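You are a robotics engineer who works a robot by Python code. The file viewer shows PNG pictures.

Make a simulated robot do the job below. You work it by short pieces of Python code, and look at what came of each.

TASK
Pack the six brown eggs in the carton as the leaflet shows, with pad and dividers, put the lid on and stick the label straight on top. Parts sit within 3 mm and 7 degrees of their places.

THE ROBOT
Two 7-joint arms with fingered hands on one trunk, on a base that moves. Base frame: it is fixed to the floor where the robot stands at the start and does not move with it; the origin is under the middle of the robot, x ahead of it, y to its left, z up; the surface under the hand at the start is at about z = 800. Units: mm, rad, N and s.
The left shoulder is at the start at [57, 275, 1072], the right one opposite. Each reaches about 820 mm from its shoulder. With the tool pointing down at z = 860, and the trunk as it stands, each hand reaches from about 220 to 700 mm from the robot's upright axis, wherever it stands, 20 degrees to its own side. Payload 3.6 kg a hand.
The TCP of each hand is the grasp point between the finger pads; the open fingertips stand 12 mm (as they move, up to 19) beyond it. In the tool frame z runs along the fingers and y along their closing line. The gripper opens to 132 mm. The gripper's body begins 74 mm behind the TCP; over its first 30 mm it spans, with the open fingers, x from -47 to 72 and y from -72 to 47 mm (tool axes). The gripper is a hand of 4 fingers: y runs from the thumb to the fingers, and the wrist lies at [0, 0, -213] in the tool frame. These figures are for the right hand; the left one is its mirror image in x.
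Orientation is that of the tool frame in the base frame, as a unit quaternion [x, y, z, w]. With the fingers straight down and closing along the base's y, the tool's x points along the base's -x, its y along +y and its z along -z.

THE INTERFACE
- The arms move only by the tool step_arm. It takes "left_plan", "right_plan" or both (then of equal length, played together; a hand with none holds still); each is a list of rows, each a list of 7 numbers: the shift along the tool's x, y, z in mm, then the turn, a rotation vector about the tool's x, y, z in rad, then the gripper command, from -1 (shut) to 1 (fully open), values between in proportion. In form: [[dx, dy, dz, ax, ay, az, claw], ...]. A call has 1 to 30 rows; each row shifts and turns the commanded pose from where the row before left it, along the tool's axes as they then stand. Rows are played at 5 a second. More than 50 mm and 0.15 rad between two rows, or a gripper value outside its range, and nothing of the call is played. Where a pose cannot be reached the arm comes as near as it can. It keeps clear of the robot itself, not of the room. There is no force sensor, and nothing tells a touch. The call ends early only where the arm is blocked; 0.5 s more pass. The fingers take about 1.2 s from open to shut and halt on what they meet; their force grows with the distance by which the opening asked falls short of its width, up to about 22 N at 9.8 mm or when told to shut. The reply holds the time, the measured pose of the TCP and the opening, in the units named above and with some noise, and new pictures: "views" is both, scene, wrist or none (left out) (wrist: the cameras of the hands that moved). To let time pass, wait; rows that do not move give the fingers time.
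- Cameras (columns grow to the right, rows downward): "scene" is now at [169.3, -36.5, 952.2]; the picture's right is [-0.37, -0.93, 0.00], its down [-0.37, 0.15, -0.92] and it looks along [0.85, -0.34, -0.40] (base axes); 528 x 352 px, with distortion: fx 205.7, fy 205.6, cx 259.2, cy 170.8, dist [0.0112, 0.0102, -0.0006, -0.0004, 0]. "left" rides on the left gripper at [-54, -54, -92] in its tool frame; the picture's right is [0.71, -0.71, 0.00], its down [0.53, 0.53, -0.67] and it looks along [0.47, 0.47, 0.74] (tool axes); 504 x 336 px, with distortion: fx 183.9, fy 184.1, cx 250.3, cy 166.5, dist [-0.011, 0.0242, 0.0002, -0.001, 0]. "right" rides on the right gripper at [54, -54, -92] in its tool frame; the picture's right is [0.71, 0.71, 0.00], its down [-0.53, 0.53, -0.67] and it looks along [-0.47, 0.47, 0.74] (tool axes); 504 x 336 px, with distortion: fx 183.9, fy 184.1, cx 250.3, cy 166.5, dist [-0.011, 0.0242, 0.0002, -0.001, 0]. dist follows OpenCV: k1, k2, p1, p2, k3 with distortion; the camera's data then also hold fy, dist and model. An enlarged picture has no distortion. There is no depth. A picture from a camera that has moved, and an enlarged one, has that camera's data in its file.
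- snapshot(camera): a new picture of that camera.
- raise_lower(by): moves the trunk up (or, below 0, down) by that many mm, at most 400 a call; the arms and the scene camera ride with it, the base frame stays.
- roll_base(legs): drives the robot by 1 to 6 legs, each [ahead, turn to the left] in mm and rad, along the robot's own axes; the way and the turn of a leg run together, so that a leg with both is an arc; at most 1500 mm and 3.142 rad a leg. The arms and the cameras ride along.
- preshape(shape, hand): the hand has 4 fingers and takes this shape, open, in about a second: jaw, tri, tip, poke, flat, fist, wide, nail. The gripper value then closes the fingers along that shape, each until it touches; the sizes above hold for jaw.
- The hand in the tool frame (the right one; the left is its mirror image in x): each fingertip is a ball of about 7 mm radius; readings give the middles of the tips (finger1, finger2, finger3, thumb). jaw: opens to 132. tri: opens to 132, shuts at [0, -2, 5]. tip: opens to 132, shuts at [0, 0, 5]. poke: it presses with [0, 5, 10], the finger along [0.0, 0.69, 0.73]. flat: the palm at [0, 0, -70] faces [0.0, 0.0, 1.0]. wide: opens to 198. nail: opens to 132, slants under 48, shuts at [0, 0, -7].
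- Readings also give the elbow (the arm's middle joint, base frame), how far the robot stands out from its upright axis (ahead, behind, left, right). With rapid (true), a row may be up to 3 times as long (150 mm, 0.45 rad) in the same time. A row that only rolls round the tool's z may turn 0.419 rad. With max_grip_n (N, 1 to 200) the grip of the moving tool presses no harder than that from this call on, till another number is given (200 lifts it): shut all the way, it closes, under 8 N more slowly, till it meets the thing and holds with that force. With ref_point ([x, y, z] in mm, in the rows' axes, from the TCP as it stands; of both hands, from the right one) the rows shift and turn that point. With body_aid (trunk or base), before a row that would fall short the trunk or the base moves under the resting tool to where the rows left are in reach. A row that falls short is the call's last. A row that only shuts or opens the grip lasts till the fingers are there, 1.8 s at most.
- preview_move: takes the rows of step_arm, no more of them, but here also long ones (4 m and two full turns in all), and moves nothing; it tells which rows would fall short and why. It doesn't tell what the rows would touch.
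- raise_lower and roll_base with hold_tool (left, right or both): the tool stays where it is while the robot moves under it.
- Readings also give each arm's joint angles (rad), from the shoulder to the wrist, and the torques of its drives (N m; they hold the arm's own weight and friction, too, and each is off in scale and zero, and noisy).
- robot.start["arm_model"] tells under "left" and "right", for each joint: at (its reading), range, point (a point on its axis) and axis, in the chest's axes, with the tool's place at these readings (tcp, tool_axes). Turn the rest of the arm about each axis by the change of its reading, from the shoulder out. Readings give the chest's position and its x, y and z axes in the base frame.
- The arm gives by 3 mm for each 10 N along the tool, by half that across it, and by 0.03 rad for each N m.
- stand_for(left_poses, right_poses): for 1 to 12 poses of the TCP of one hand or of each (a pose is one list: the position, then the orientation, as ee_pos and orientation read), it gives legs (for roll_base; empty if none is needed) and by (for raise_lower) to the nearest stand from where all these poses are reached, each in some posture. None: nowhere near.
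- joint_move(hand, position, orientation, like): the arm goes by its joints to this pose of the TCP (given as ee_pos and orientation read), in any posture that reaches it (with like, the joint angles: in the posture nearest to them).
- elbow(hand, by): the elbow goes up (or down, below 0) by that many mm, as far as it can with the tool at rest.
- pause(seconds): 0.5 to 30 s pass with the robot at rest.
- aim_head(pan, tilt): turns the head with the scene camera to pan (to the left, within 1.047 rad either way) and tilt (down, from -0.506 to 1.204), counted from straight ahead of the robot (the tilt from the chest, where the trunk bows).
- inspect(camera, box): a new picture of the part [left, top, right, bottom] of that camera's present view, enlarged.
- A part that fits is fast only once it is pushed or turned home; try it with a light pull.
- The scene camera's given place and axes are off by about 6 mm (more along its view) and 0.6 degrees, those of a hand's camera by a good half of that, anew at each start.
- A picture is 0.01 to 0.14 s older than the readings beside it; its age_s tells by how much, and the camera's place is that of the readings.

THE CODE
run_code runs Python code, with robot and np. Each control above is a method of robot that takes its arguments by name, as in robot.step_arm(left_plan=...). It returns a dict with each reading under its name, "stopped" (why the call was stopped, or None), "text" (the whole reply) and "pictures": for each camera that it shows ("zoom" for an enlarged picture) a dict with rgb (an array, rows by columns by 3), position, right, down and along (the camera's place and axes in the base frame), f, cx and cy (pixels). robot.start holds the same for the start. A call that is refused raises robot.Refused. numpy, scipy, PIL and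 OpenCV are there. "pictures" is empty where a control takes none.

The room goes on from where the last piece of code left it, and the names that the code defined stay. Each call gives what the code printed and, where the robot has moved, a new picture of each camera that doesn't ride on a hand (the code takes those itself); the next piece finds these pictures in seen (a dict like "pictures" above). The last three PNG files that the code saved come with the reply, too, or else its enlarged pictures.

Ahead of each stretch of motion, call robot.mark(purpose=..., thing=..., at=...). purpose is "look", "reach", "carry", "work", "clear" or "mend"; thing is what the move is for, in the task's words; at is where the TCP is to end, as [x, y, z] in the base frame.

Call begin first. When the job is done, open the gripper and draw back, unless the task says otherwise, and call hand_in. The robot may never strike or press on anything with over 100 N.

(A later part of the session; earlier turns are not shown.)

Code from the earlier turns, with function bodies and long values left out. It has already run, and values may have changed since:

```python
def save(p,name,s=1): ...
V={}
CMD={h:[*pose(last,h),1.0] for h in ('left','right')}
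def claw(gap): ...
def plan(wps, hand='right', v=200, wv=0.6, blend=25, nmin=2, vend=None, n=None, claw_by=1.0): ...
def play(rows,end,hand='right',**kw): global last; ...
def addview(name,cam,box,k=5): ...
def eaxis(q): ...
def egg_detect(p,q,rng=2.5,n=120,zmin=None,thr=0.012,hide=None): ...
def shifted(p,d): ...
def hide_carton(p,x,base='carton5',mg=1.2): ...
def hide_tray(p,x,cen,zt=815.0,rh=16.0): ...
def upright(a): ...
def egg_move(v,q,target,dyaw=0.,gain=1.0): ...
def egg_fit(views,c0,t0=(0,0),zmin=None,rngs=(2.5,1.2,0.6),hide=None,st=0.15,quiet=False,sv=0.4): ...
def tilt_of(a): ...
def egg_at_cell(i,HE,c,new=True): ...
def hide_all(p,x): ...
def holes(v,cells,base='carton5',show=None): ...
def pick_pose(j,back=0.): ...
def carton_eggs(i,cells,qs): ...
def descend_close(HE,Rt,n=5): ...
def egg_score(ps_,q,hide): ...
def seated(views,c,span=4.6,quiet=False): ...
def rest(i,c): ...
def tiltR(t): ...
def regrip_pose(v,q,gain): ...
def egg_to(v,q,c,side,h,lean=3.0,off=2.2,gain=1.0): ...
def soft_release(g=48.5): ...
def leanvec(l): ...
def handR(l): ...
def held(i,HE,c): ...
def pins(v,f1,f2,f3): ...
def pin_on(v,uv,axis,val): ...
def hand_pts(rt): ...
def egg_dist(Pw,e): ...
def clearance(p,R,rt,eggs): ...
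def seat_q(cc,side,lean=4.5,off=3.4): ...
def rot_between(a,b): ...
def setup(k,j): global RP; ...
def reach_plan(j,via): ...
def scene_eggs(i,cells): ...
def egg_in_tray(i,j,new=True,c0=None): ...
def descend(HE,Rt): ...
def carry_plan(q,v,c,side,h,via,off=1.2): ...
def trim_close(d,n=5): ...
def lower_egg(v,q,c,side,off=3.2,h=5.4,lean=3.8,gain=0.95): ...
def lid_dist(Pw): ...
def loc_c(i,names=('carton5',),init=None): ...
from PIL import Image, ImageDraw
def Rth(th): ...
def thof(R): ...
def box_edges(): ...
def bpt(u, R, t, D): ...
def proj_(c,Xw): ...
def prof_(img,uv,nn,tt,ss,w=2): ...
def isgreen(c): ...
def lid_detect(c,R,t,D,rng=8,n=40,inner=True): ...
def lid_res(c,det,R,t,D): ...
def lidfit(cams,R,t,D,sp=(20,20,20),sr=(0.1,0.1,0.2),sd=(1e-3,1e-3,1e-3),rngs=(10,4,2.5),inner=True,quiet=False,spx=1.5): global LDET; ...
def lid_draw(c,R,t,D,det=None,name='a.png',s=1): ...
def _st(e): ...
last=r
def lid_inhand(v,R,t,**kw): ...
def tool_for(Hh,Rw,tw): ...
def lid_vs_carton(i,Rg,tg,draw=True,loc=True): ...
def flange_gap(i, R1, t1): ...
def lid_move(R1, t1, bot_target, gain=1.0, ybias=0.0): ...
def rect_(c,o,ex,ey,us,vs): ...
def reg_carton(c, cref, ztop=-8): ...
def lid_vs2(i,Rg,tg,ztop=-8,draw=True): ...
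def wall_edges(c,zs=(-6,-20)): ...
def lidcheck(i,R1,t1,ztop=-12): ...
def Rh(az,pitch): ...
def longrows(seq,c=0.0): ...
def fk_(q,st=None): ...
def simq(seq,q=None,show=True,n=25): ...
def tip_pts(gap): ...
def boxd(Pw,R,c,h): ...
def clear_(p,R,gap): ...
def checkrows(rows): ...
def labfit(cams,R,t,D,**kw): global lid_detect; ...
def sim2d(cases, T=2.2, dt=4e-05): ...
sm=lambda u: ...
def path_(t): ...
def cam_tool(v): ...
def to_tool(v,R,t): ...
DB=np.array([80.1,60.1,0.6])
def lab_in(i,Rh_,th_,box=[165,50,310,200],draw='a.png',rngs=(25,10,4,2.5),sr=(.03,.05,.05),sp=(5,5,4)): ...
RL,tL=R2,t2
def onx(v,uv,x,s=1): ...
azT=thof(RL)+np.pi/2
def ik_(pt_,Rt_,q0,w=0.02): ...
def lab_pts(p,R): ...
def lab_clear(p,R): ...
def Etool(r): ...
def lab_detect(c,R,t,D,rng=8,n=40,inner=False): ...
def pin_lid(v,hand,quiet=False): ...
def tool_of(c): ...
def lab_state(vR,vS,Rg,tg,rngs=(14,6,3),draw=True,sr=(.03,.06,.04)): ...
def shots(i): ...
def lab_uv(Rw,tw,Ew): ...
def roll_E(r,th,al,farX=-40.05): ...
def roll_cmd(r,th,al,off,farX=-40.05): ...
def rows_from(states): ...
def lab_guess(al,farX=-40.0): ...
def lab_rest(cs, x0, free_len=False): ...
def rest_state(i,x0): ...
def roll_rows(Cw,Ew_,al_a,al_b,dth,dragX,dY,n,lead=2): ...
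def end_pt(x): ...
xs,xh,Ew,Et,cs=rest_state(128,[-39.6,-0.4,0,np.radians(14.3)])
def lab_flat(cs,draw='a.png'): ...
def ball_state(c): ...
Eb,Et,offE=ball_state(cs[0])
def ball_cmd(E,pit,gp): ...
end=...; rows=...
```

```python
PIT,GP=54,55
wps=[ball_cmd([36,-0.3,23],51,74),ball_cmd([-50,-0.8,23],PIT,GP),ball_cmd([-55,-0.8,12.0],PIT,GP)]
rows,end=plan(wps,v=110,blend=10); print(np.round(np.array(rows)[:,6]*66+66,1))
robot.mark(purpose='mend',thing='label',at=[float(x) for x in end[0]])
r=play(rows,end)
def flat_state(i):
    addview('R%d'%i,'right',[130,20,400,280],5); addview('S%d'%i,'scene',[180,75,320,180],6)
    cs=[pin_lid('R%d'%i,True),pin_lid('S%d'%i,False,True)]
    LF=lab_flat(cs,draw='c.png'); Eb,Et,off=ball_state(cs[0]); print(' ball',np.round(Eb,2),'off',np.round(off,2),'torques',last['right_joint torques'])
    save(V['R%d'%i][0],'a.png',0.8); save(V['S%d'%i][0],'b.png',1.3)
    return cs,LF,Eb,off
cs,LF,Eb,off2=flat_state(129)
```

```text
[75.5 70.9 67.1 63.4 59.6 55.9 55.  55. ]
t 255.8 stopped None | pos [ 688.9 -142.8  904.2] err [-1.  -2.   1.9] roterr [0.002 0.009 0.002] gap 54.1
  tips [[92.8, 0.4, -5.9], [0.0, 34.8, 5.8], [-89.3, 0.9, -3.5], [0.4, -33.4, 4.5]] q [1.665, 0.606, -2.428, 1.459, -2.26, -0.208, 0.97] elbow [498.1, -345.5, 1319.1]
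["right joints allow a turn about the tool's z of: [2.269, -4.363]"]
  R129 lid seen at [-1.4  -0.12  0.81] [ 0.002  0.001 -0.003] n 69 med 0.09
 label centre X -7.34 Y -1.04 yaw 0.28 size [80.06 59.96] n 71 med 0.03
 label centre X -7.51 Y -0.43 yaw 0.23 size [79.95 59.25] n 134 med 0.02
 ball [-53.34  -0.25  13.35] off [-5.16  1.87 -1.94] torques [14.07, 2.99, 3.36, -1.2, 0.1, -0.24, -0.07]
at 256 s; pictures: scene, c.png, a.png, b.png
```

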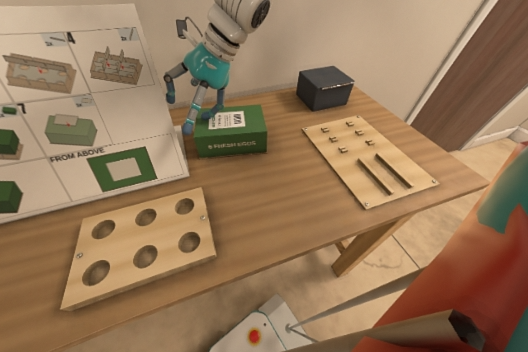

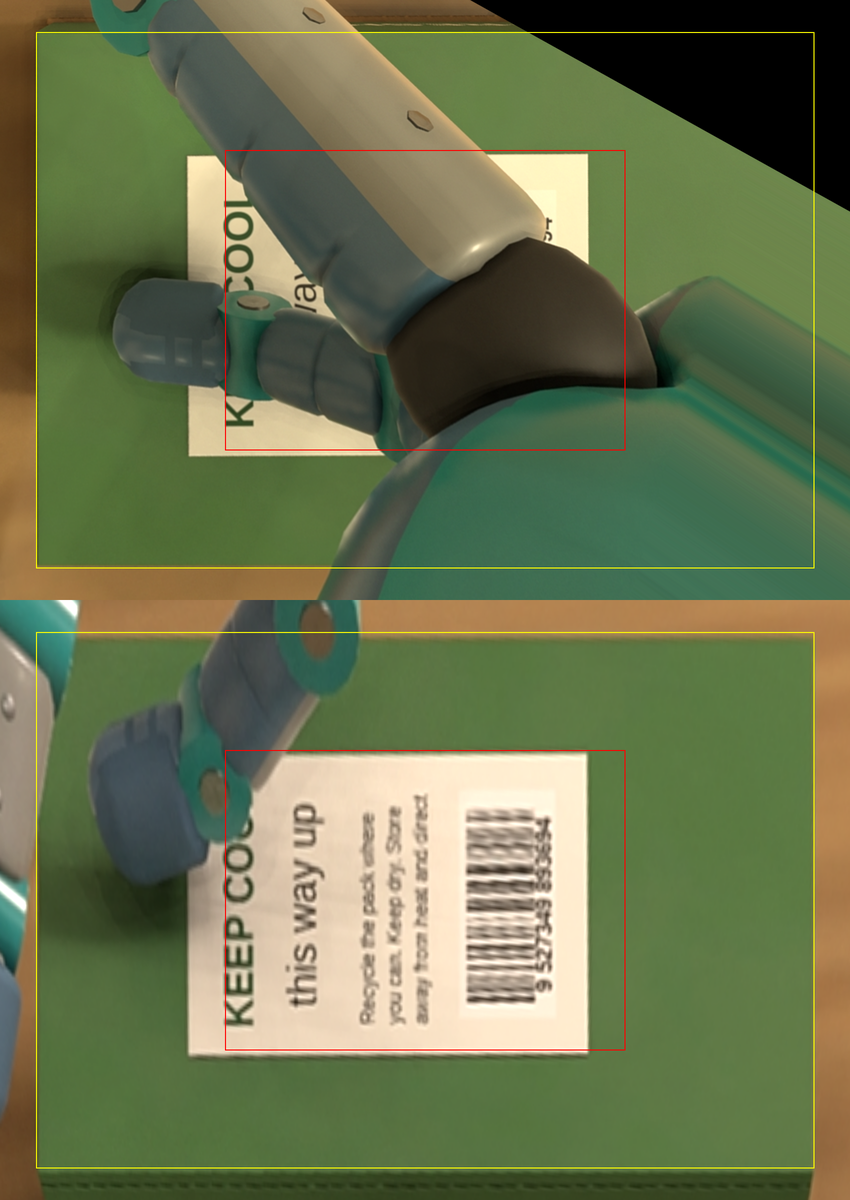

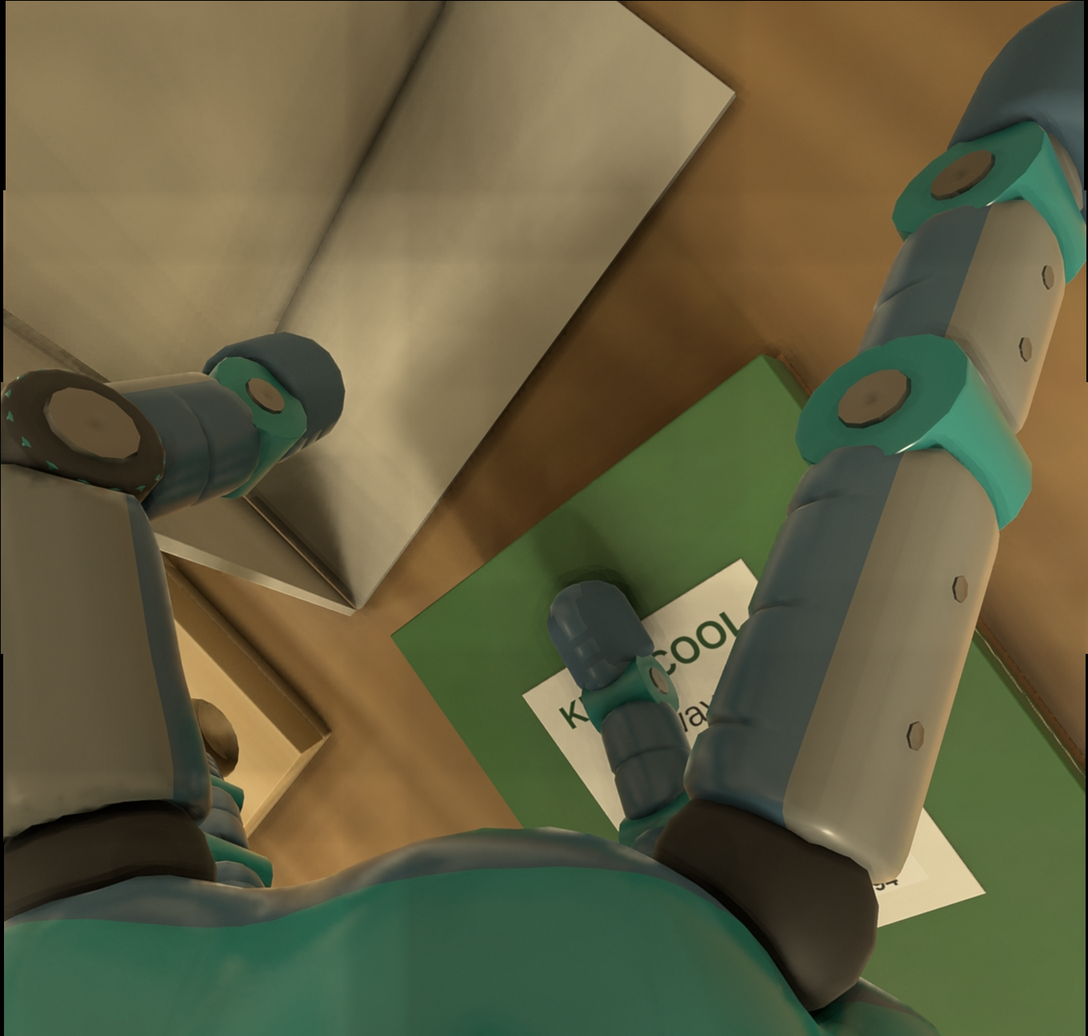

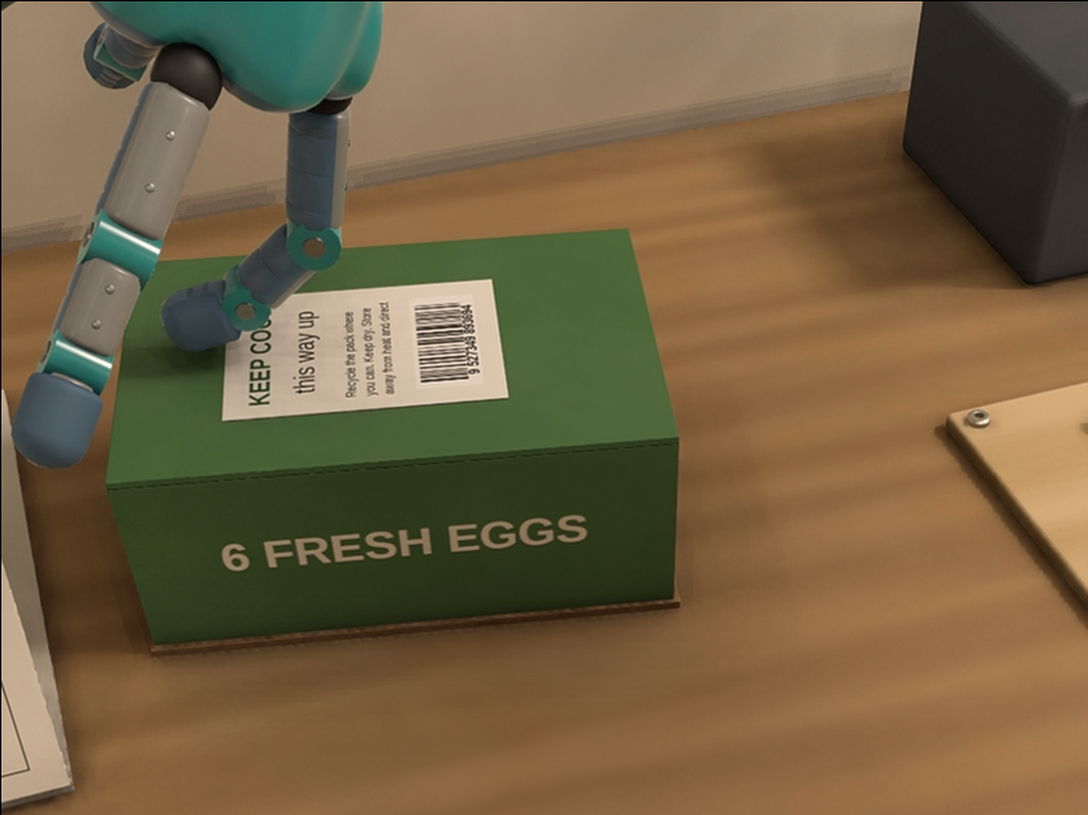

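```python
p0,R0,_=CMD['right']
rows,end=plan([(p0+RL@np.array([-2.5,-0.5,-4.9]),None,None)],n=4); r=play(rows,end)
cs,LF,Eb,off2=flat_state(130)
addview('Z130','scene',[190,105,235,135],6); save(V['Z130'][0],'b.png',4)
```

```text
t 256.9 stopped None | pos [ 688.8 -140.4  898.1] err [-1.8 -2.1  0.7] roterr [0.002 0.008 0.004] gap 54.1
  tips [[92.3, -0.7, -5.9], [0.0, 34.8, 5.8], [-89.3, 0.9, -3.5], [0.4, -33.4, 4.5]] q [1.651, 0.592, -2.426, 1.44, -2.257, -0.209, 0.969] elbow [500.0, -341.9, 1312.4]
["right joints allow a turn about the tool's z of: [2.269, -4.363]"]
  R130 lid seen at [-0.63  0.48  0.4 ] [ 0.002  0.001 -0.002] n 68 med 0.08
 label centre X -7.24 Y -1.08 yaw 0.26 size [80.15 59.97] n 73 med 0.03
 label centre X -7.51 Y -0.43 yaw 0.23 size [79.95 59.26] n 123 med 0.02
 ball [-56.23  -0.79   7.88] off [-4.78  1.92 -1.37] torques [14.44, 3.61, 3.67, -1.18, 0.12, -0.11, -0.07]
at 257 s; pictures: scene, c.png, a.png
```

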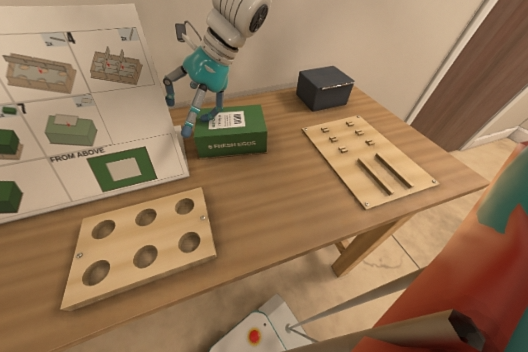

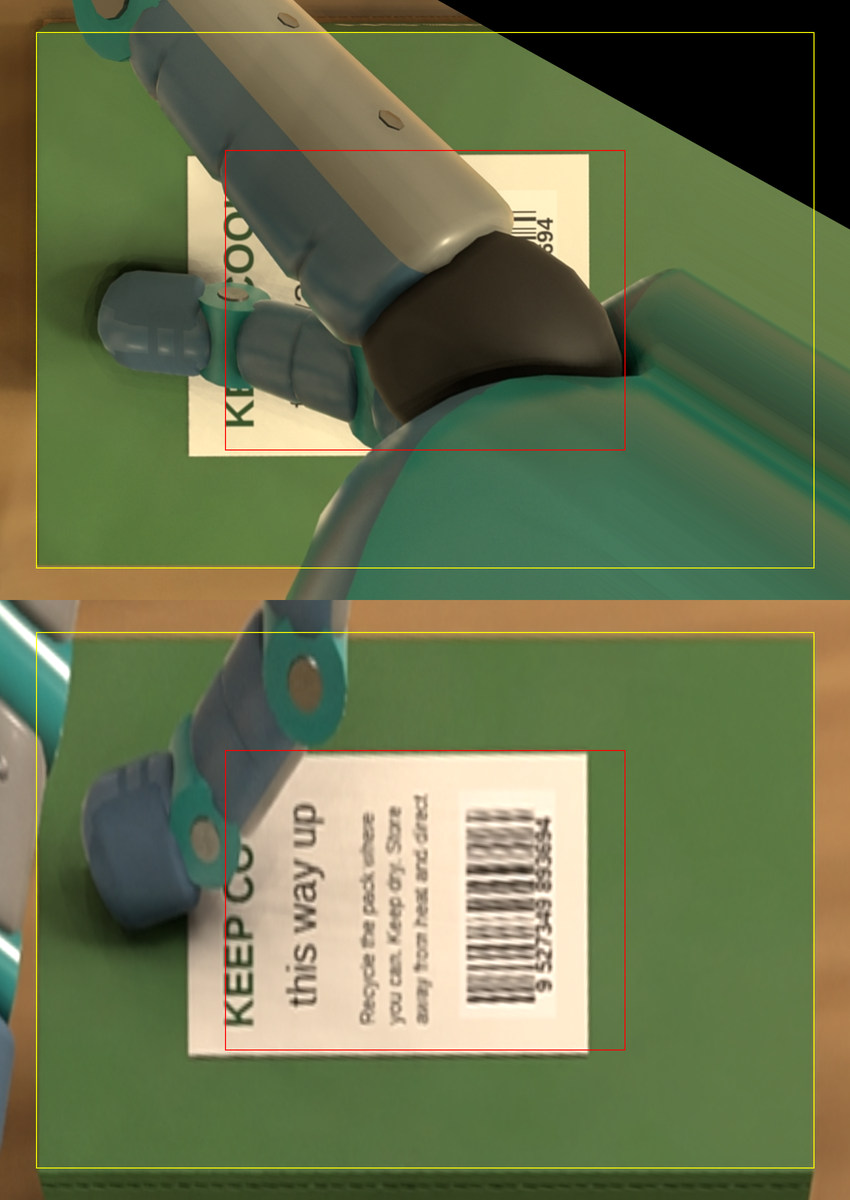

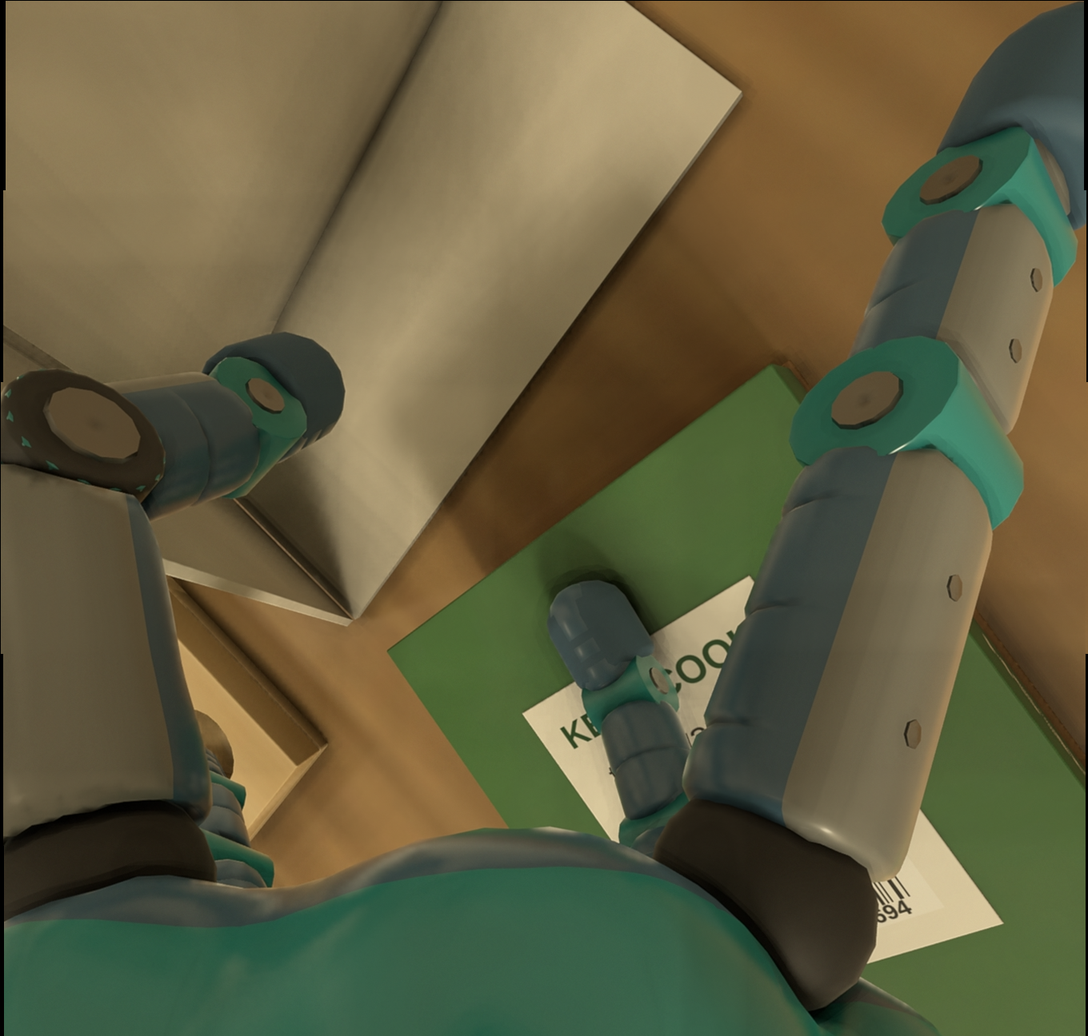

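```python
p0,R0,_=CMD['right']
rows,end=plan([(p0+RL@np.array([2.0,0,-0.6]),None,None),(p0+RL@np.array([11.5,0.1,-0.6]),None,None)],n=6,blend=1); print(np.round(rows,2)[:,:3].tolist()); r=play(rows,end)
cs,LF,Eb,off2=flat_state(131)
```

```text
[[0.0, 1.32, -0.47], [0.02, 2.04, -1.23], [0.03, 1.95, -1.41], [0.03, 1.95, -1.41], [0.02, 1.71, -1.24], [0.01, 0.7, -0.51]]
t 258.6 stopped None | pos [ 683.5 -152.8  897.2] err [-1.9 -4.2  0.4] roterr [0.002 0.008 0.004] gap 54.1
  tips [[92.3, -0.7, -5.9], [0.0, 34.8, 5.8], [-89.3, 0.9, -3.5], [0.4, -33.4, 4.5]] q [1.641, 0.628, -2.416, 1.468, -2.262, -0.201, 0.939] elbow [497.6, -353.5, 1313.5]
["right joints allow a turn about the tool's z of: [2.269, -4.363]"]
  R131 lid seen at [-2.16 -0.    0.8 ] [ 0.002  0.    -0.002] n 68 med 0.07
 label centre X -7.39 Y -1.04 yaw 0.28 size [80.09 59.96] n 70 med 0.03
 label centre X -31.85 Y -0.51 yaw 0.20 size [80.1  59.33] n 38 med 0.06
 ball [-44.77  -0.06   6.56] off [-4.73  1.29 -0.65] torques [14.8, 3.67, 3.63, -0.75, 0.13, -0.13, -0.09]
at 259 s; pictures: scene, c.png, a.png, b.png
```

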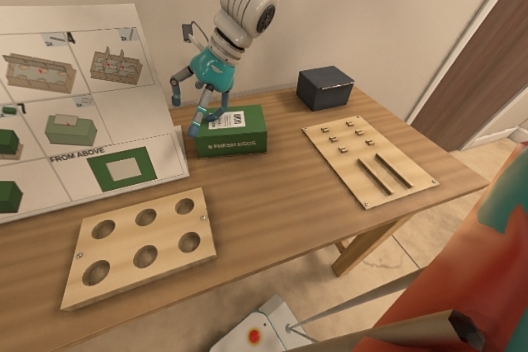

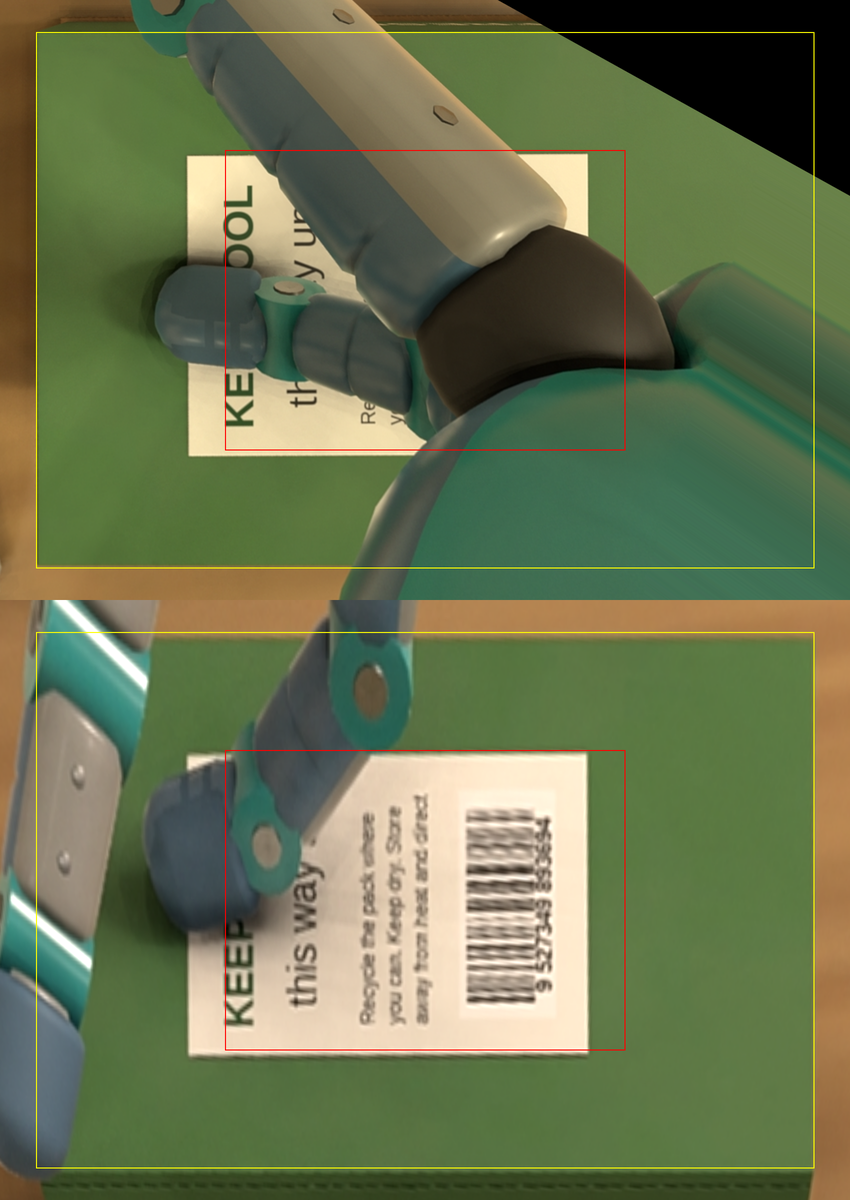

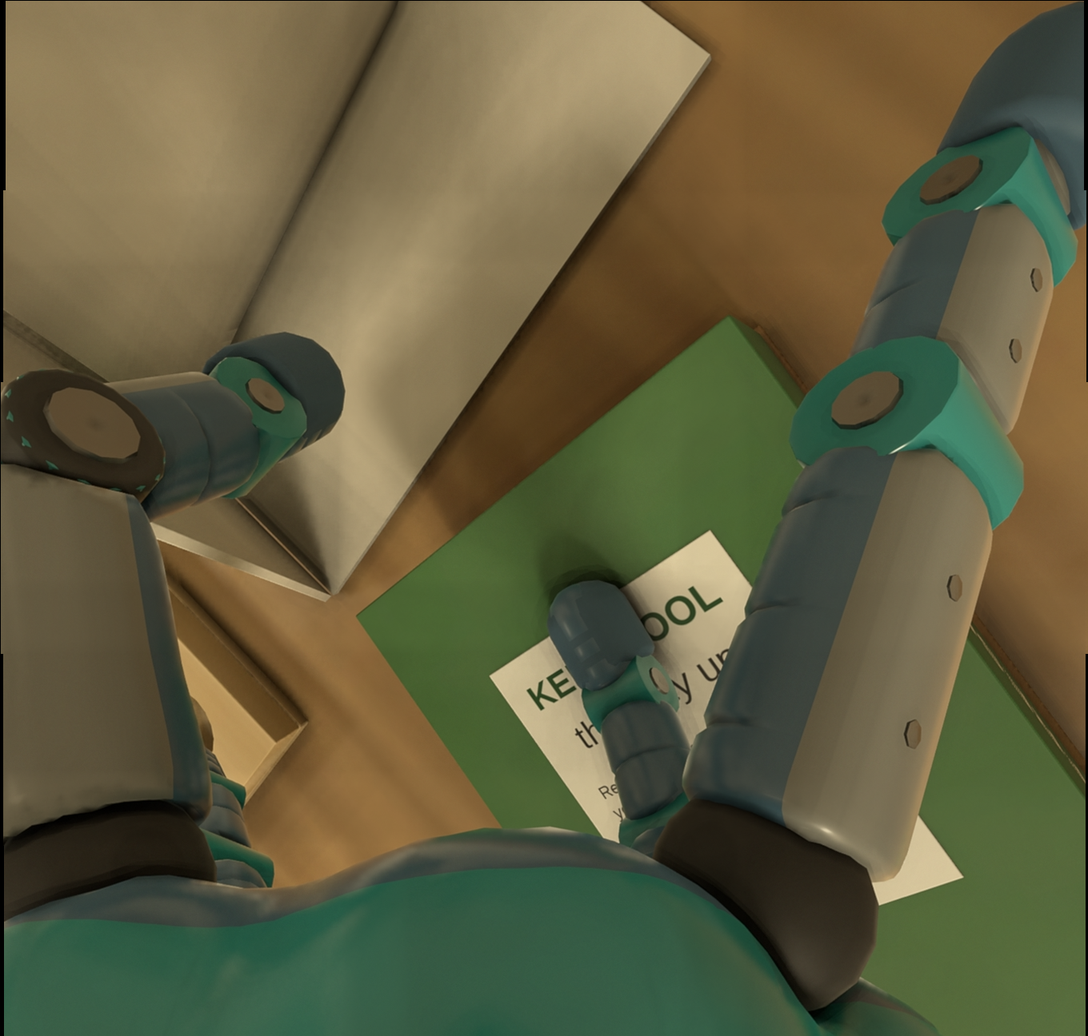

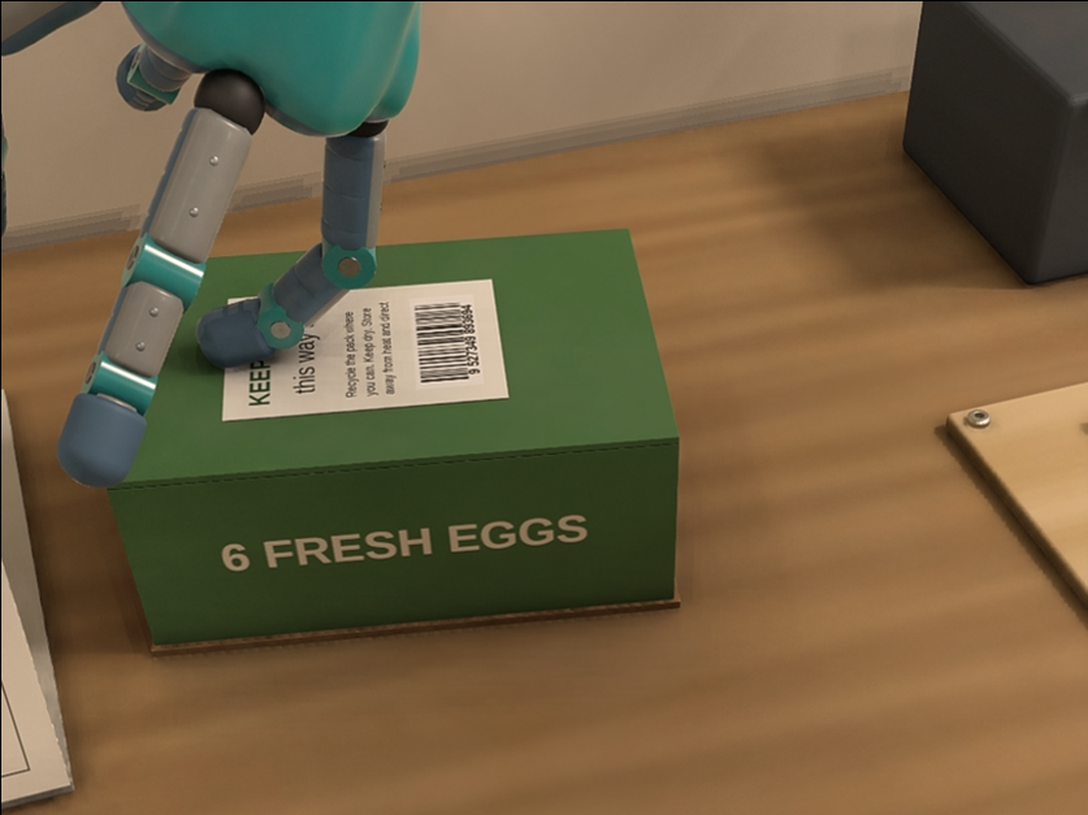

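```python
def tip_state(c):
    pT,RT=tool_of(c); return RL.T@(pT+RT@np.array(last['right_fingertips'][1])-tL)
print(tip_state(cs[0]))
p0,R0,_=CMD['right']
rows,end=plan([(p0+RL@np.array([-6.5,-0.3,0]),None,None),(p0+RL@np.array([-9,-0.5,-3.0]),None,None)],n=5,blend=2); print(np.round(rows,2)[:,:3].tolist()); r=play(rows,end)
cs,LF,Eb,off2=flat_state(132); print('tip middle',tip_state(cs[0]))
```

```text
[-45.443  -0.042   9.588]
[[-0.08, -1.37, 0.99], [-0.12, -2.1, 1.52], [-0.12, -1.56, 1.82], [-0.12, -0.43, 2.31], [-0.06, -0.07, 1.07]]
t 259.9 stopped None | pos [ 687.2 -142.7  895. ] err [-1.9 -2.3  1.2] roterr [-0.004  0.006  0.003] gap 54.0
  tips [[92.3, -0.7, -5.9], [0.3, 32.7, 5.1], [-89.3, 0.9, -3.5], [0.4, -33.4, 4.5]] q [1.639, 0.597, -2.419, 1.442, -2.251, -0.202, 0.953] elbow [499.6, -343.2, 1312.9]
["right joints allow a turn about the tool's z of: [2.269, -4.363]"]
  R132 lid seen at [-2.56  0.46 -0.43] [ 0.004  0.001 -0.002] n 69 med 0.08
 label centre X -7.34 Y -1.01 yaw 0.31 size [80.07 59.97] n 72 med 0.04
 label centre X 3.33 Y -0.37 yaw 0.27 size [80.18 59.27] n 62 med 0.04
 ball [-54.64  -1.26   6.03] off [-5.22  2.28 -1.33] torques [13.01, 2.69, 3.16, -1.19, 0.11, -0.21, -0.05]
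tip middle [-55.238  -1.234   9.074]
at 260 s; pictures: scene, c.png, a.png, b.png
```

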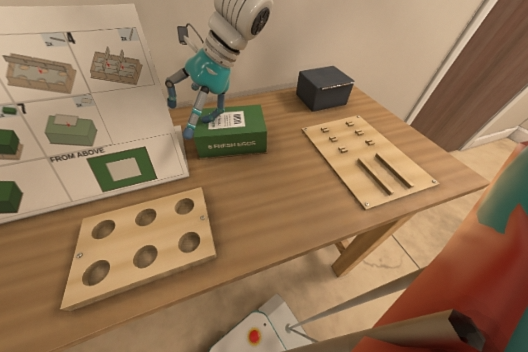

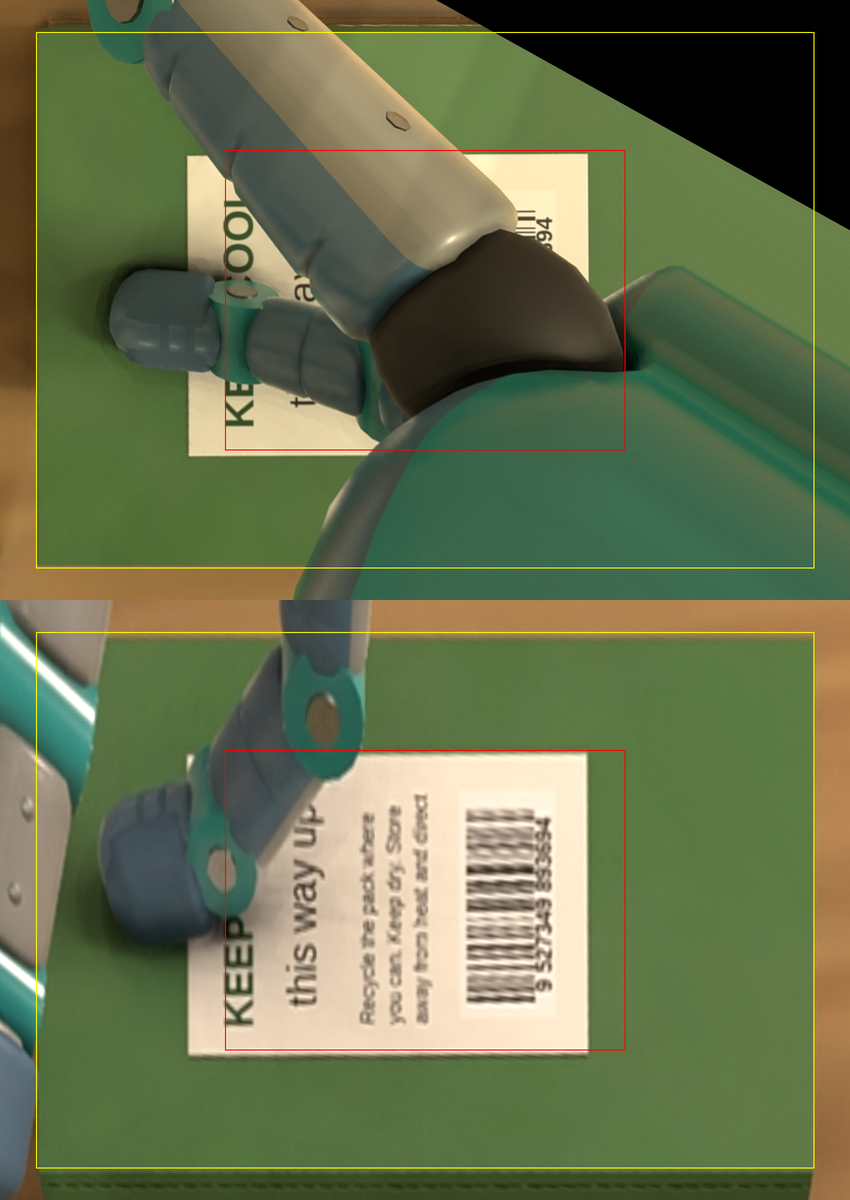

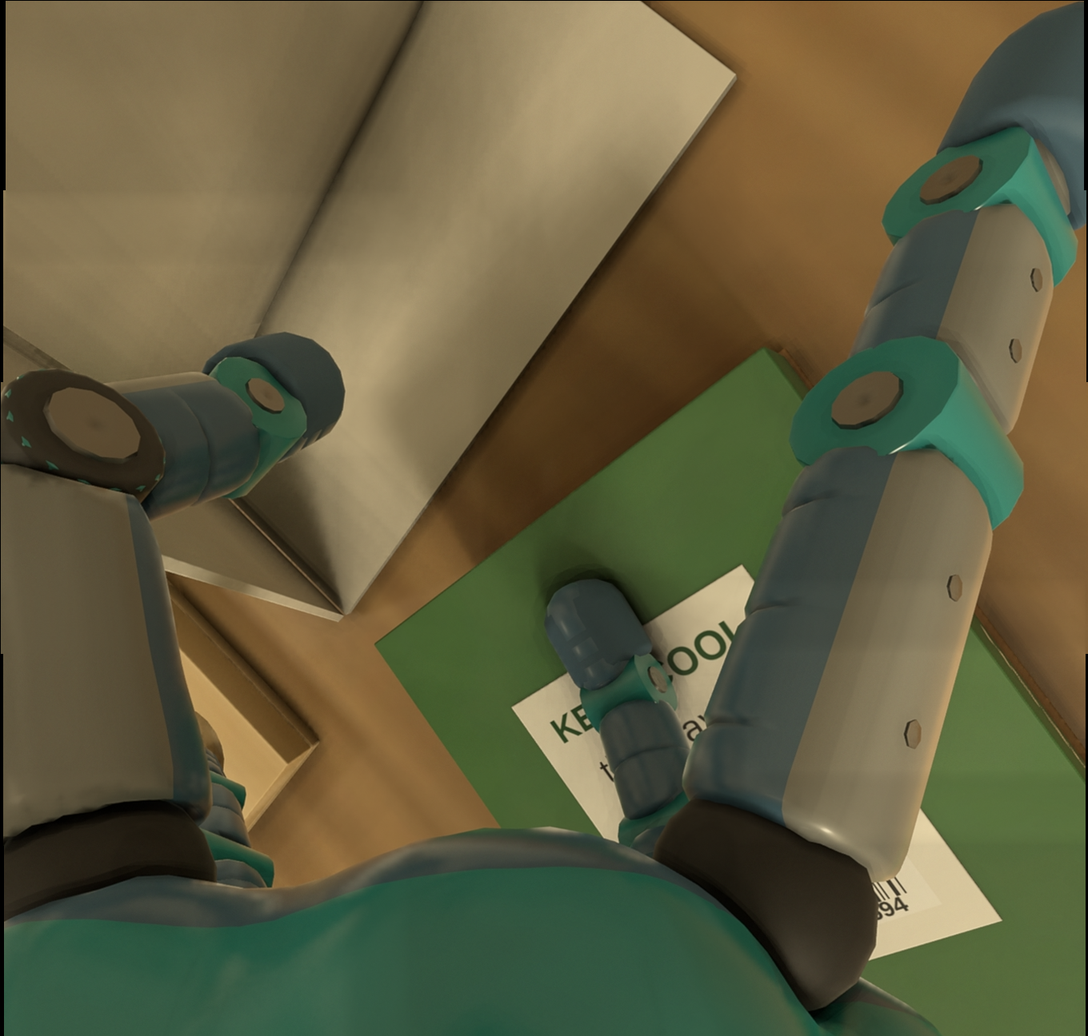

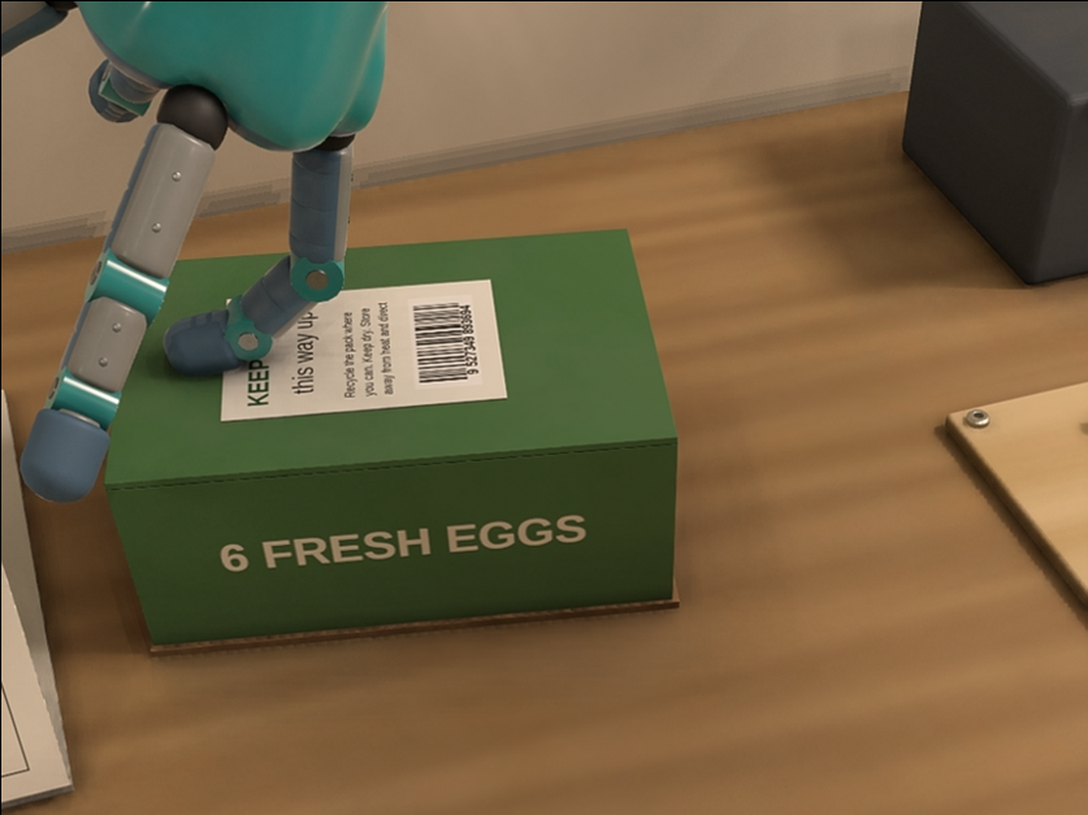

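```python
def lab_flat(cs,draw='a.png',x0=None):
    global LABX
    us=np.arange(-85,85,0.1); vs=np.arange(60,-60,-0.1); ims=[]; out=[]
    for c in cs:
        a=rect_(c,tL+np.array([0,0,0.6]),RL[:,0],RL[:,1],us,vs); ims.append(a)
    a=ims[-1]; m=(a[...,0]>a[...,1])&(a[...,2]>0.5*a[...,0])&(a[...,0]>110); col=m[(vs<-12)&(vs>-27)].mean(0)*(np.abs(us)<70); x0=us[col>0.7].max()-40
    for c in cs:
        R,t=lab_guess(0.0,x0-40)
        R,t,D=labfit([c],R,t,DB,sp=(4,4,1e-3),sr=(1e-5,1e-5,.1),sd=(1,1,1e-4),rngs=(18,10,4,3),quiet=True)
        d=RL.T@(t-tL); a_=RL.T@R[:,0]; yaw=np.degrees(np.arctan2(-a_[1],-a_[0])); out.append([d[0],d[1],yaw])
        print(' label centre X %.2f Y %.2f yaw %.2f size'%(d[0],d[1],yaw),np.round(D[:2],2),'n',len(LDET[0]),'med %.2f'%np.median(np.abs(lid_res(c,LDET[0],R,t,D))))
    if draw:
        im=Image.fromarray(np.clip(np.vstack(ims)*1.2,0,255).astype(np.uint8)); d=ImageDraw.Draw(im)
        for k in range(len(ims)):
            d.rectangle([450,300+1200*k,1250,900+1200*k],outline=(255,0,0),width=2); d.rectangle([850-778,600-536+1200*k,850+778,600+536+1200*k],outline=(255,255,0),width=2)
        im.resize((im.width//2,im.height//2),Image.LANCZOS).save(draw)
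    return np.array(out)
def flat_state(i):
    addview('R%d'%i,'right',[130,20,400,280],5); addview('S%d'%i,'scene',[180,75,320,180],6)
    cs=[pin_lid('R%d'%i,True,True),pin_lid('S%d'%i,False)]
    LF=lab_flat(cs,draw='c.png'); Eb,Et,off=ball_state(cs[0]); print(' tip middle',np.round(tip_state(cs[0]),2),'off',np.round(off,2),'torques',last['right_joint torques'])
    save(V['S%d'%i][0],'b.png',1.3)
    return cs,LF,Eb,off
p0,R0,_=CMD['right']
rows,end=plan([(p0+RL@np.array([1.5,0.1,0.8]),None,None),(p0+RL@np.array([9.5,0.5,0.8]),None,None)],n=6,blend=1); r=play(rows,end)
cs,LF,Eb,off2=flat_state(133)
```

```text
t 261.3 stopped None | pos [ 683.4 -150.   895. ] err [-1.8 -1.   0.4] roterr [-0.001  0.008  0.006] gap 54.7
  tips [[92.3, -0.7, -5.9], [0.8, 33.3, 5.0], [-89.3, 0.9, -3.5], [0.4, -33.4, 4.5]] q [1.635, 0.625, -2.414, 1.464, -2.255, -0.197, 0.93] elbow [498.7, -354.1, 1313.5]
["right joints allow a turn about the tool's z of: [2.269, -4.363]"]
  S133 lid seen at [ 0.26  0.03 -0.11] [-0. -0. -0.] n 227 med 0.05
 label centre X -4.80 Y -1.00 yaw 0.26 size [80.07 59.96] n 71 med 0.03
 label centre X -5.00 Y -0.36 yaw 0.23 size [79.96 59.27] n 119 med 0.03
 tip middle [-47.06  -0.23   9.38] off [-3.36  2.28 -1.11] torques [13.46, 3.68, 3.22, -0.57, 0.07, -0.09, -0.09]
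at 261 s; pictures: scene, c.png, b.png
```

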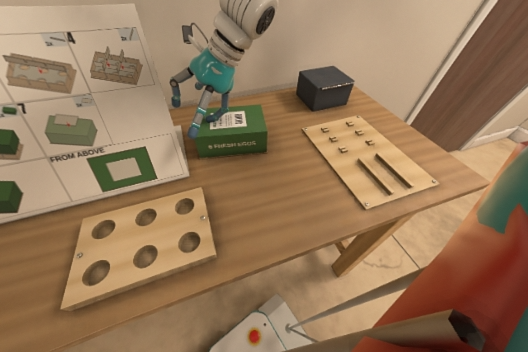

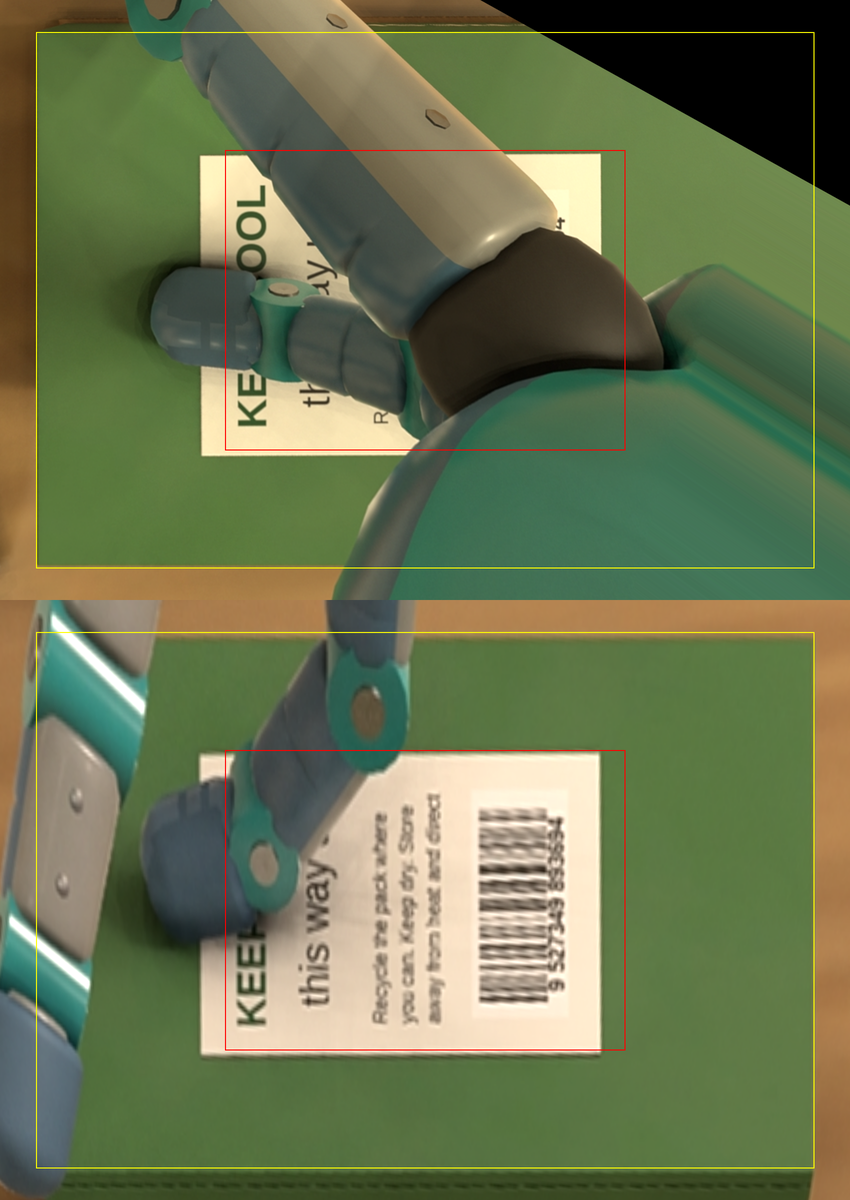

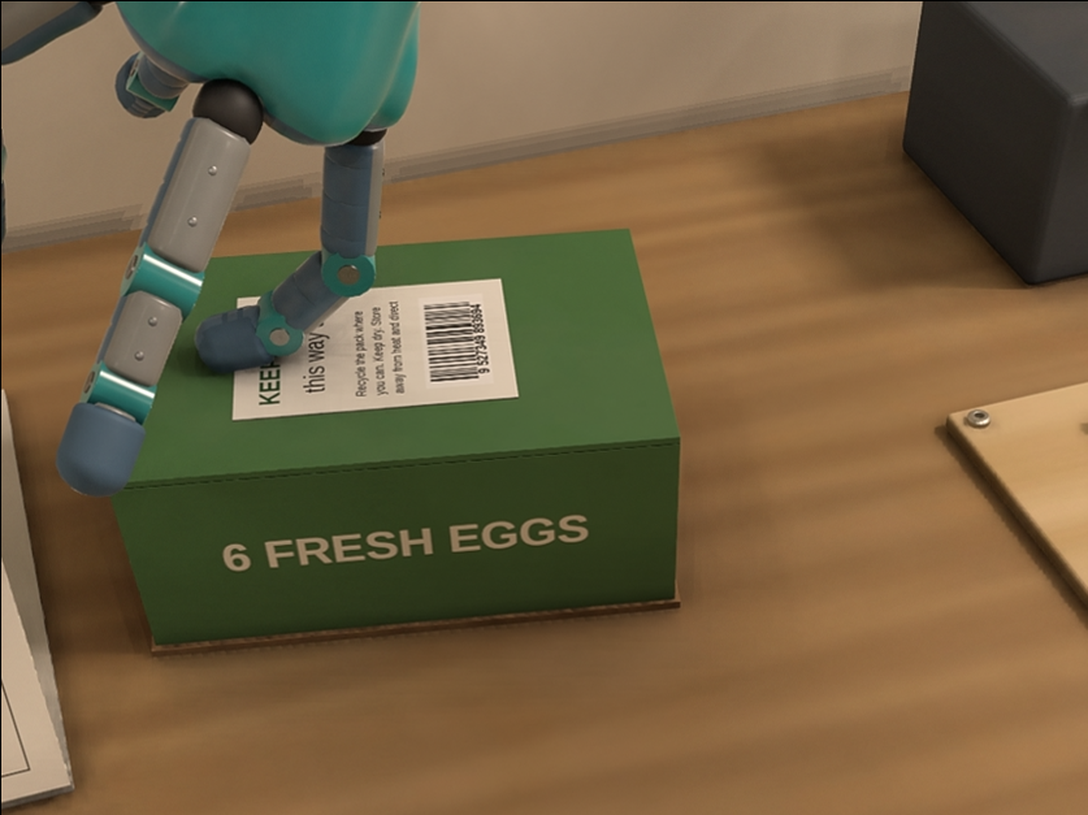

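```python
p0,R0,_=CMD['right']
rows,end=plan([(p0+RL@np.array([4.7,0.2,0.0]),None,None)],n=4); r=play(rows,end)
cs,LF,Eb,off2=flat_state(134)
```

```text
t 262.2 stopped None | pos [ 682.  -154.3  896. ] err [-1.2 -1.   1.4] roterr [-0.     0.009  0.003] gap 55.4
  tips [[92.3, -0.7, -5.9], [-0.1, 34.9, 4.9], [-89.3, 0.9, -3.5], [0.4, -33.4, 4.5]] q [1.635, 0.639, -2.414, 1.473, -2.257, -0.197, 0.922] elbow [496.0, -357.7, 1315.0]
["right joints allow a turn about the tool's z of: [2.269, -4.363]"]
  S134 lid seen at [ 0.44  0.02 -0.07] [-0. -0. -0.] n 232 med 0.06
 label centre X -0.18 Y -0.83 yaw 0.15 size [80.04 59.94] n 71 med 0.02
 label centre X -0.43 Y -0.20 yaw 0.19 size [79.97 59.27] n 120 med 0.03
 tip middle [-41.09  -0.7    8.96] off [-3.27  2.05 -1.55] torques [13.61, 3.61, 2.77, -0.82, 0.03, -0.22, -0.07]
at 262 s; pictures: scene, c.png, b.png
```

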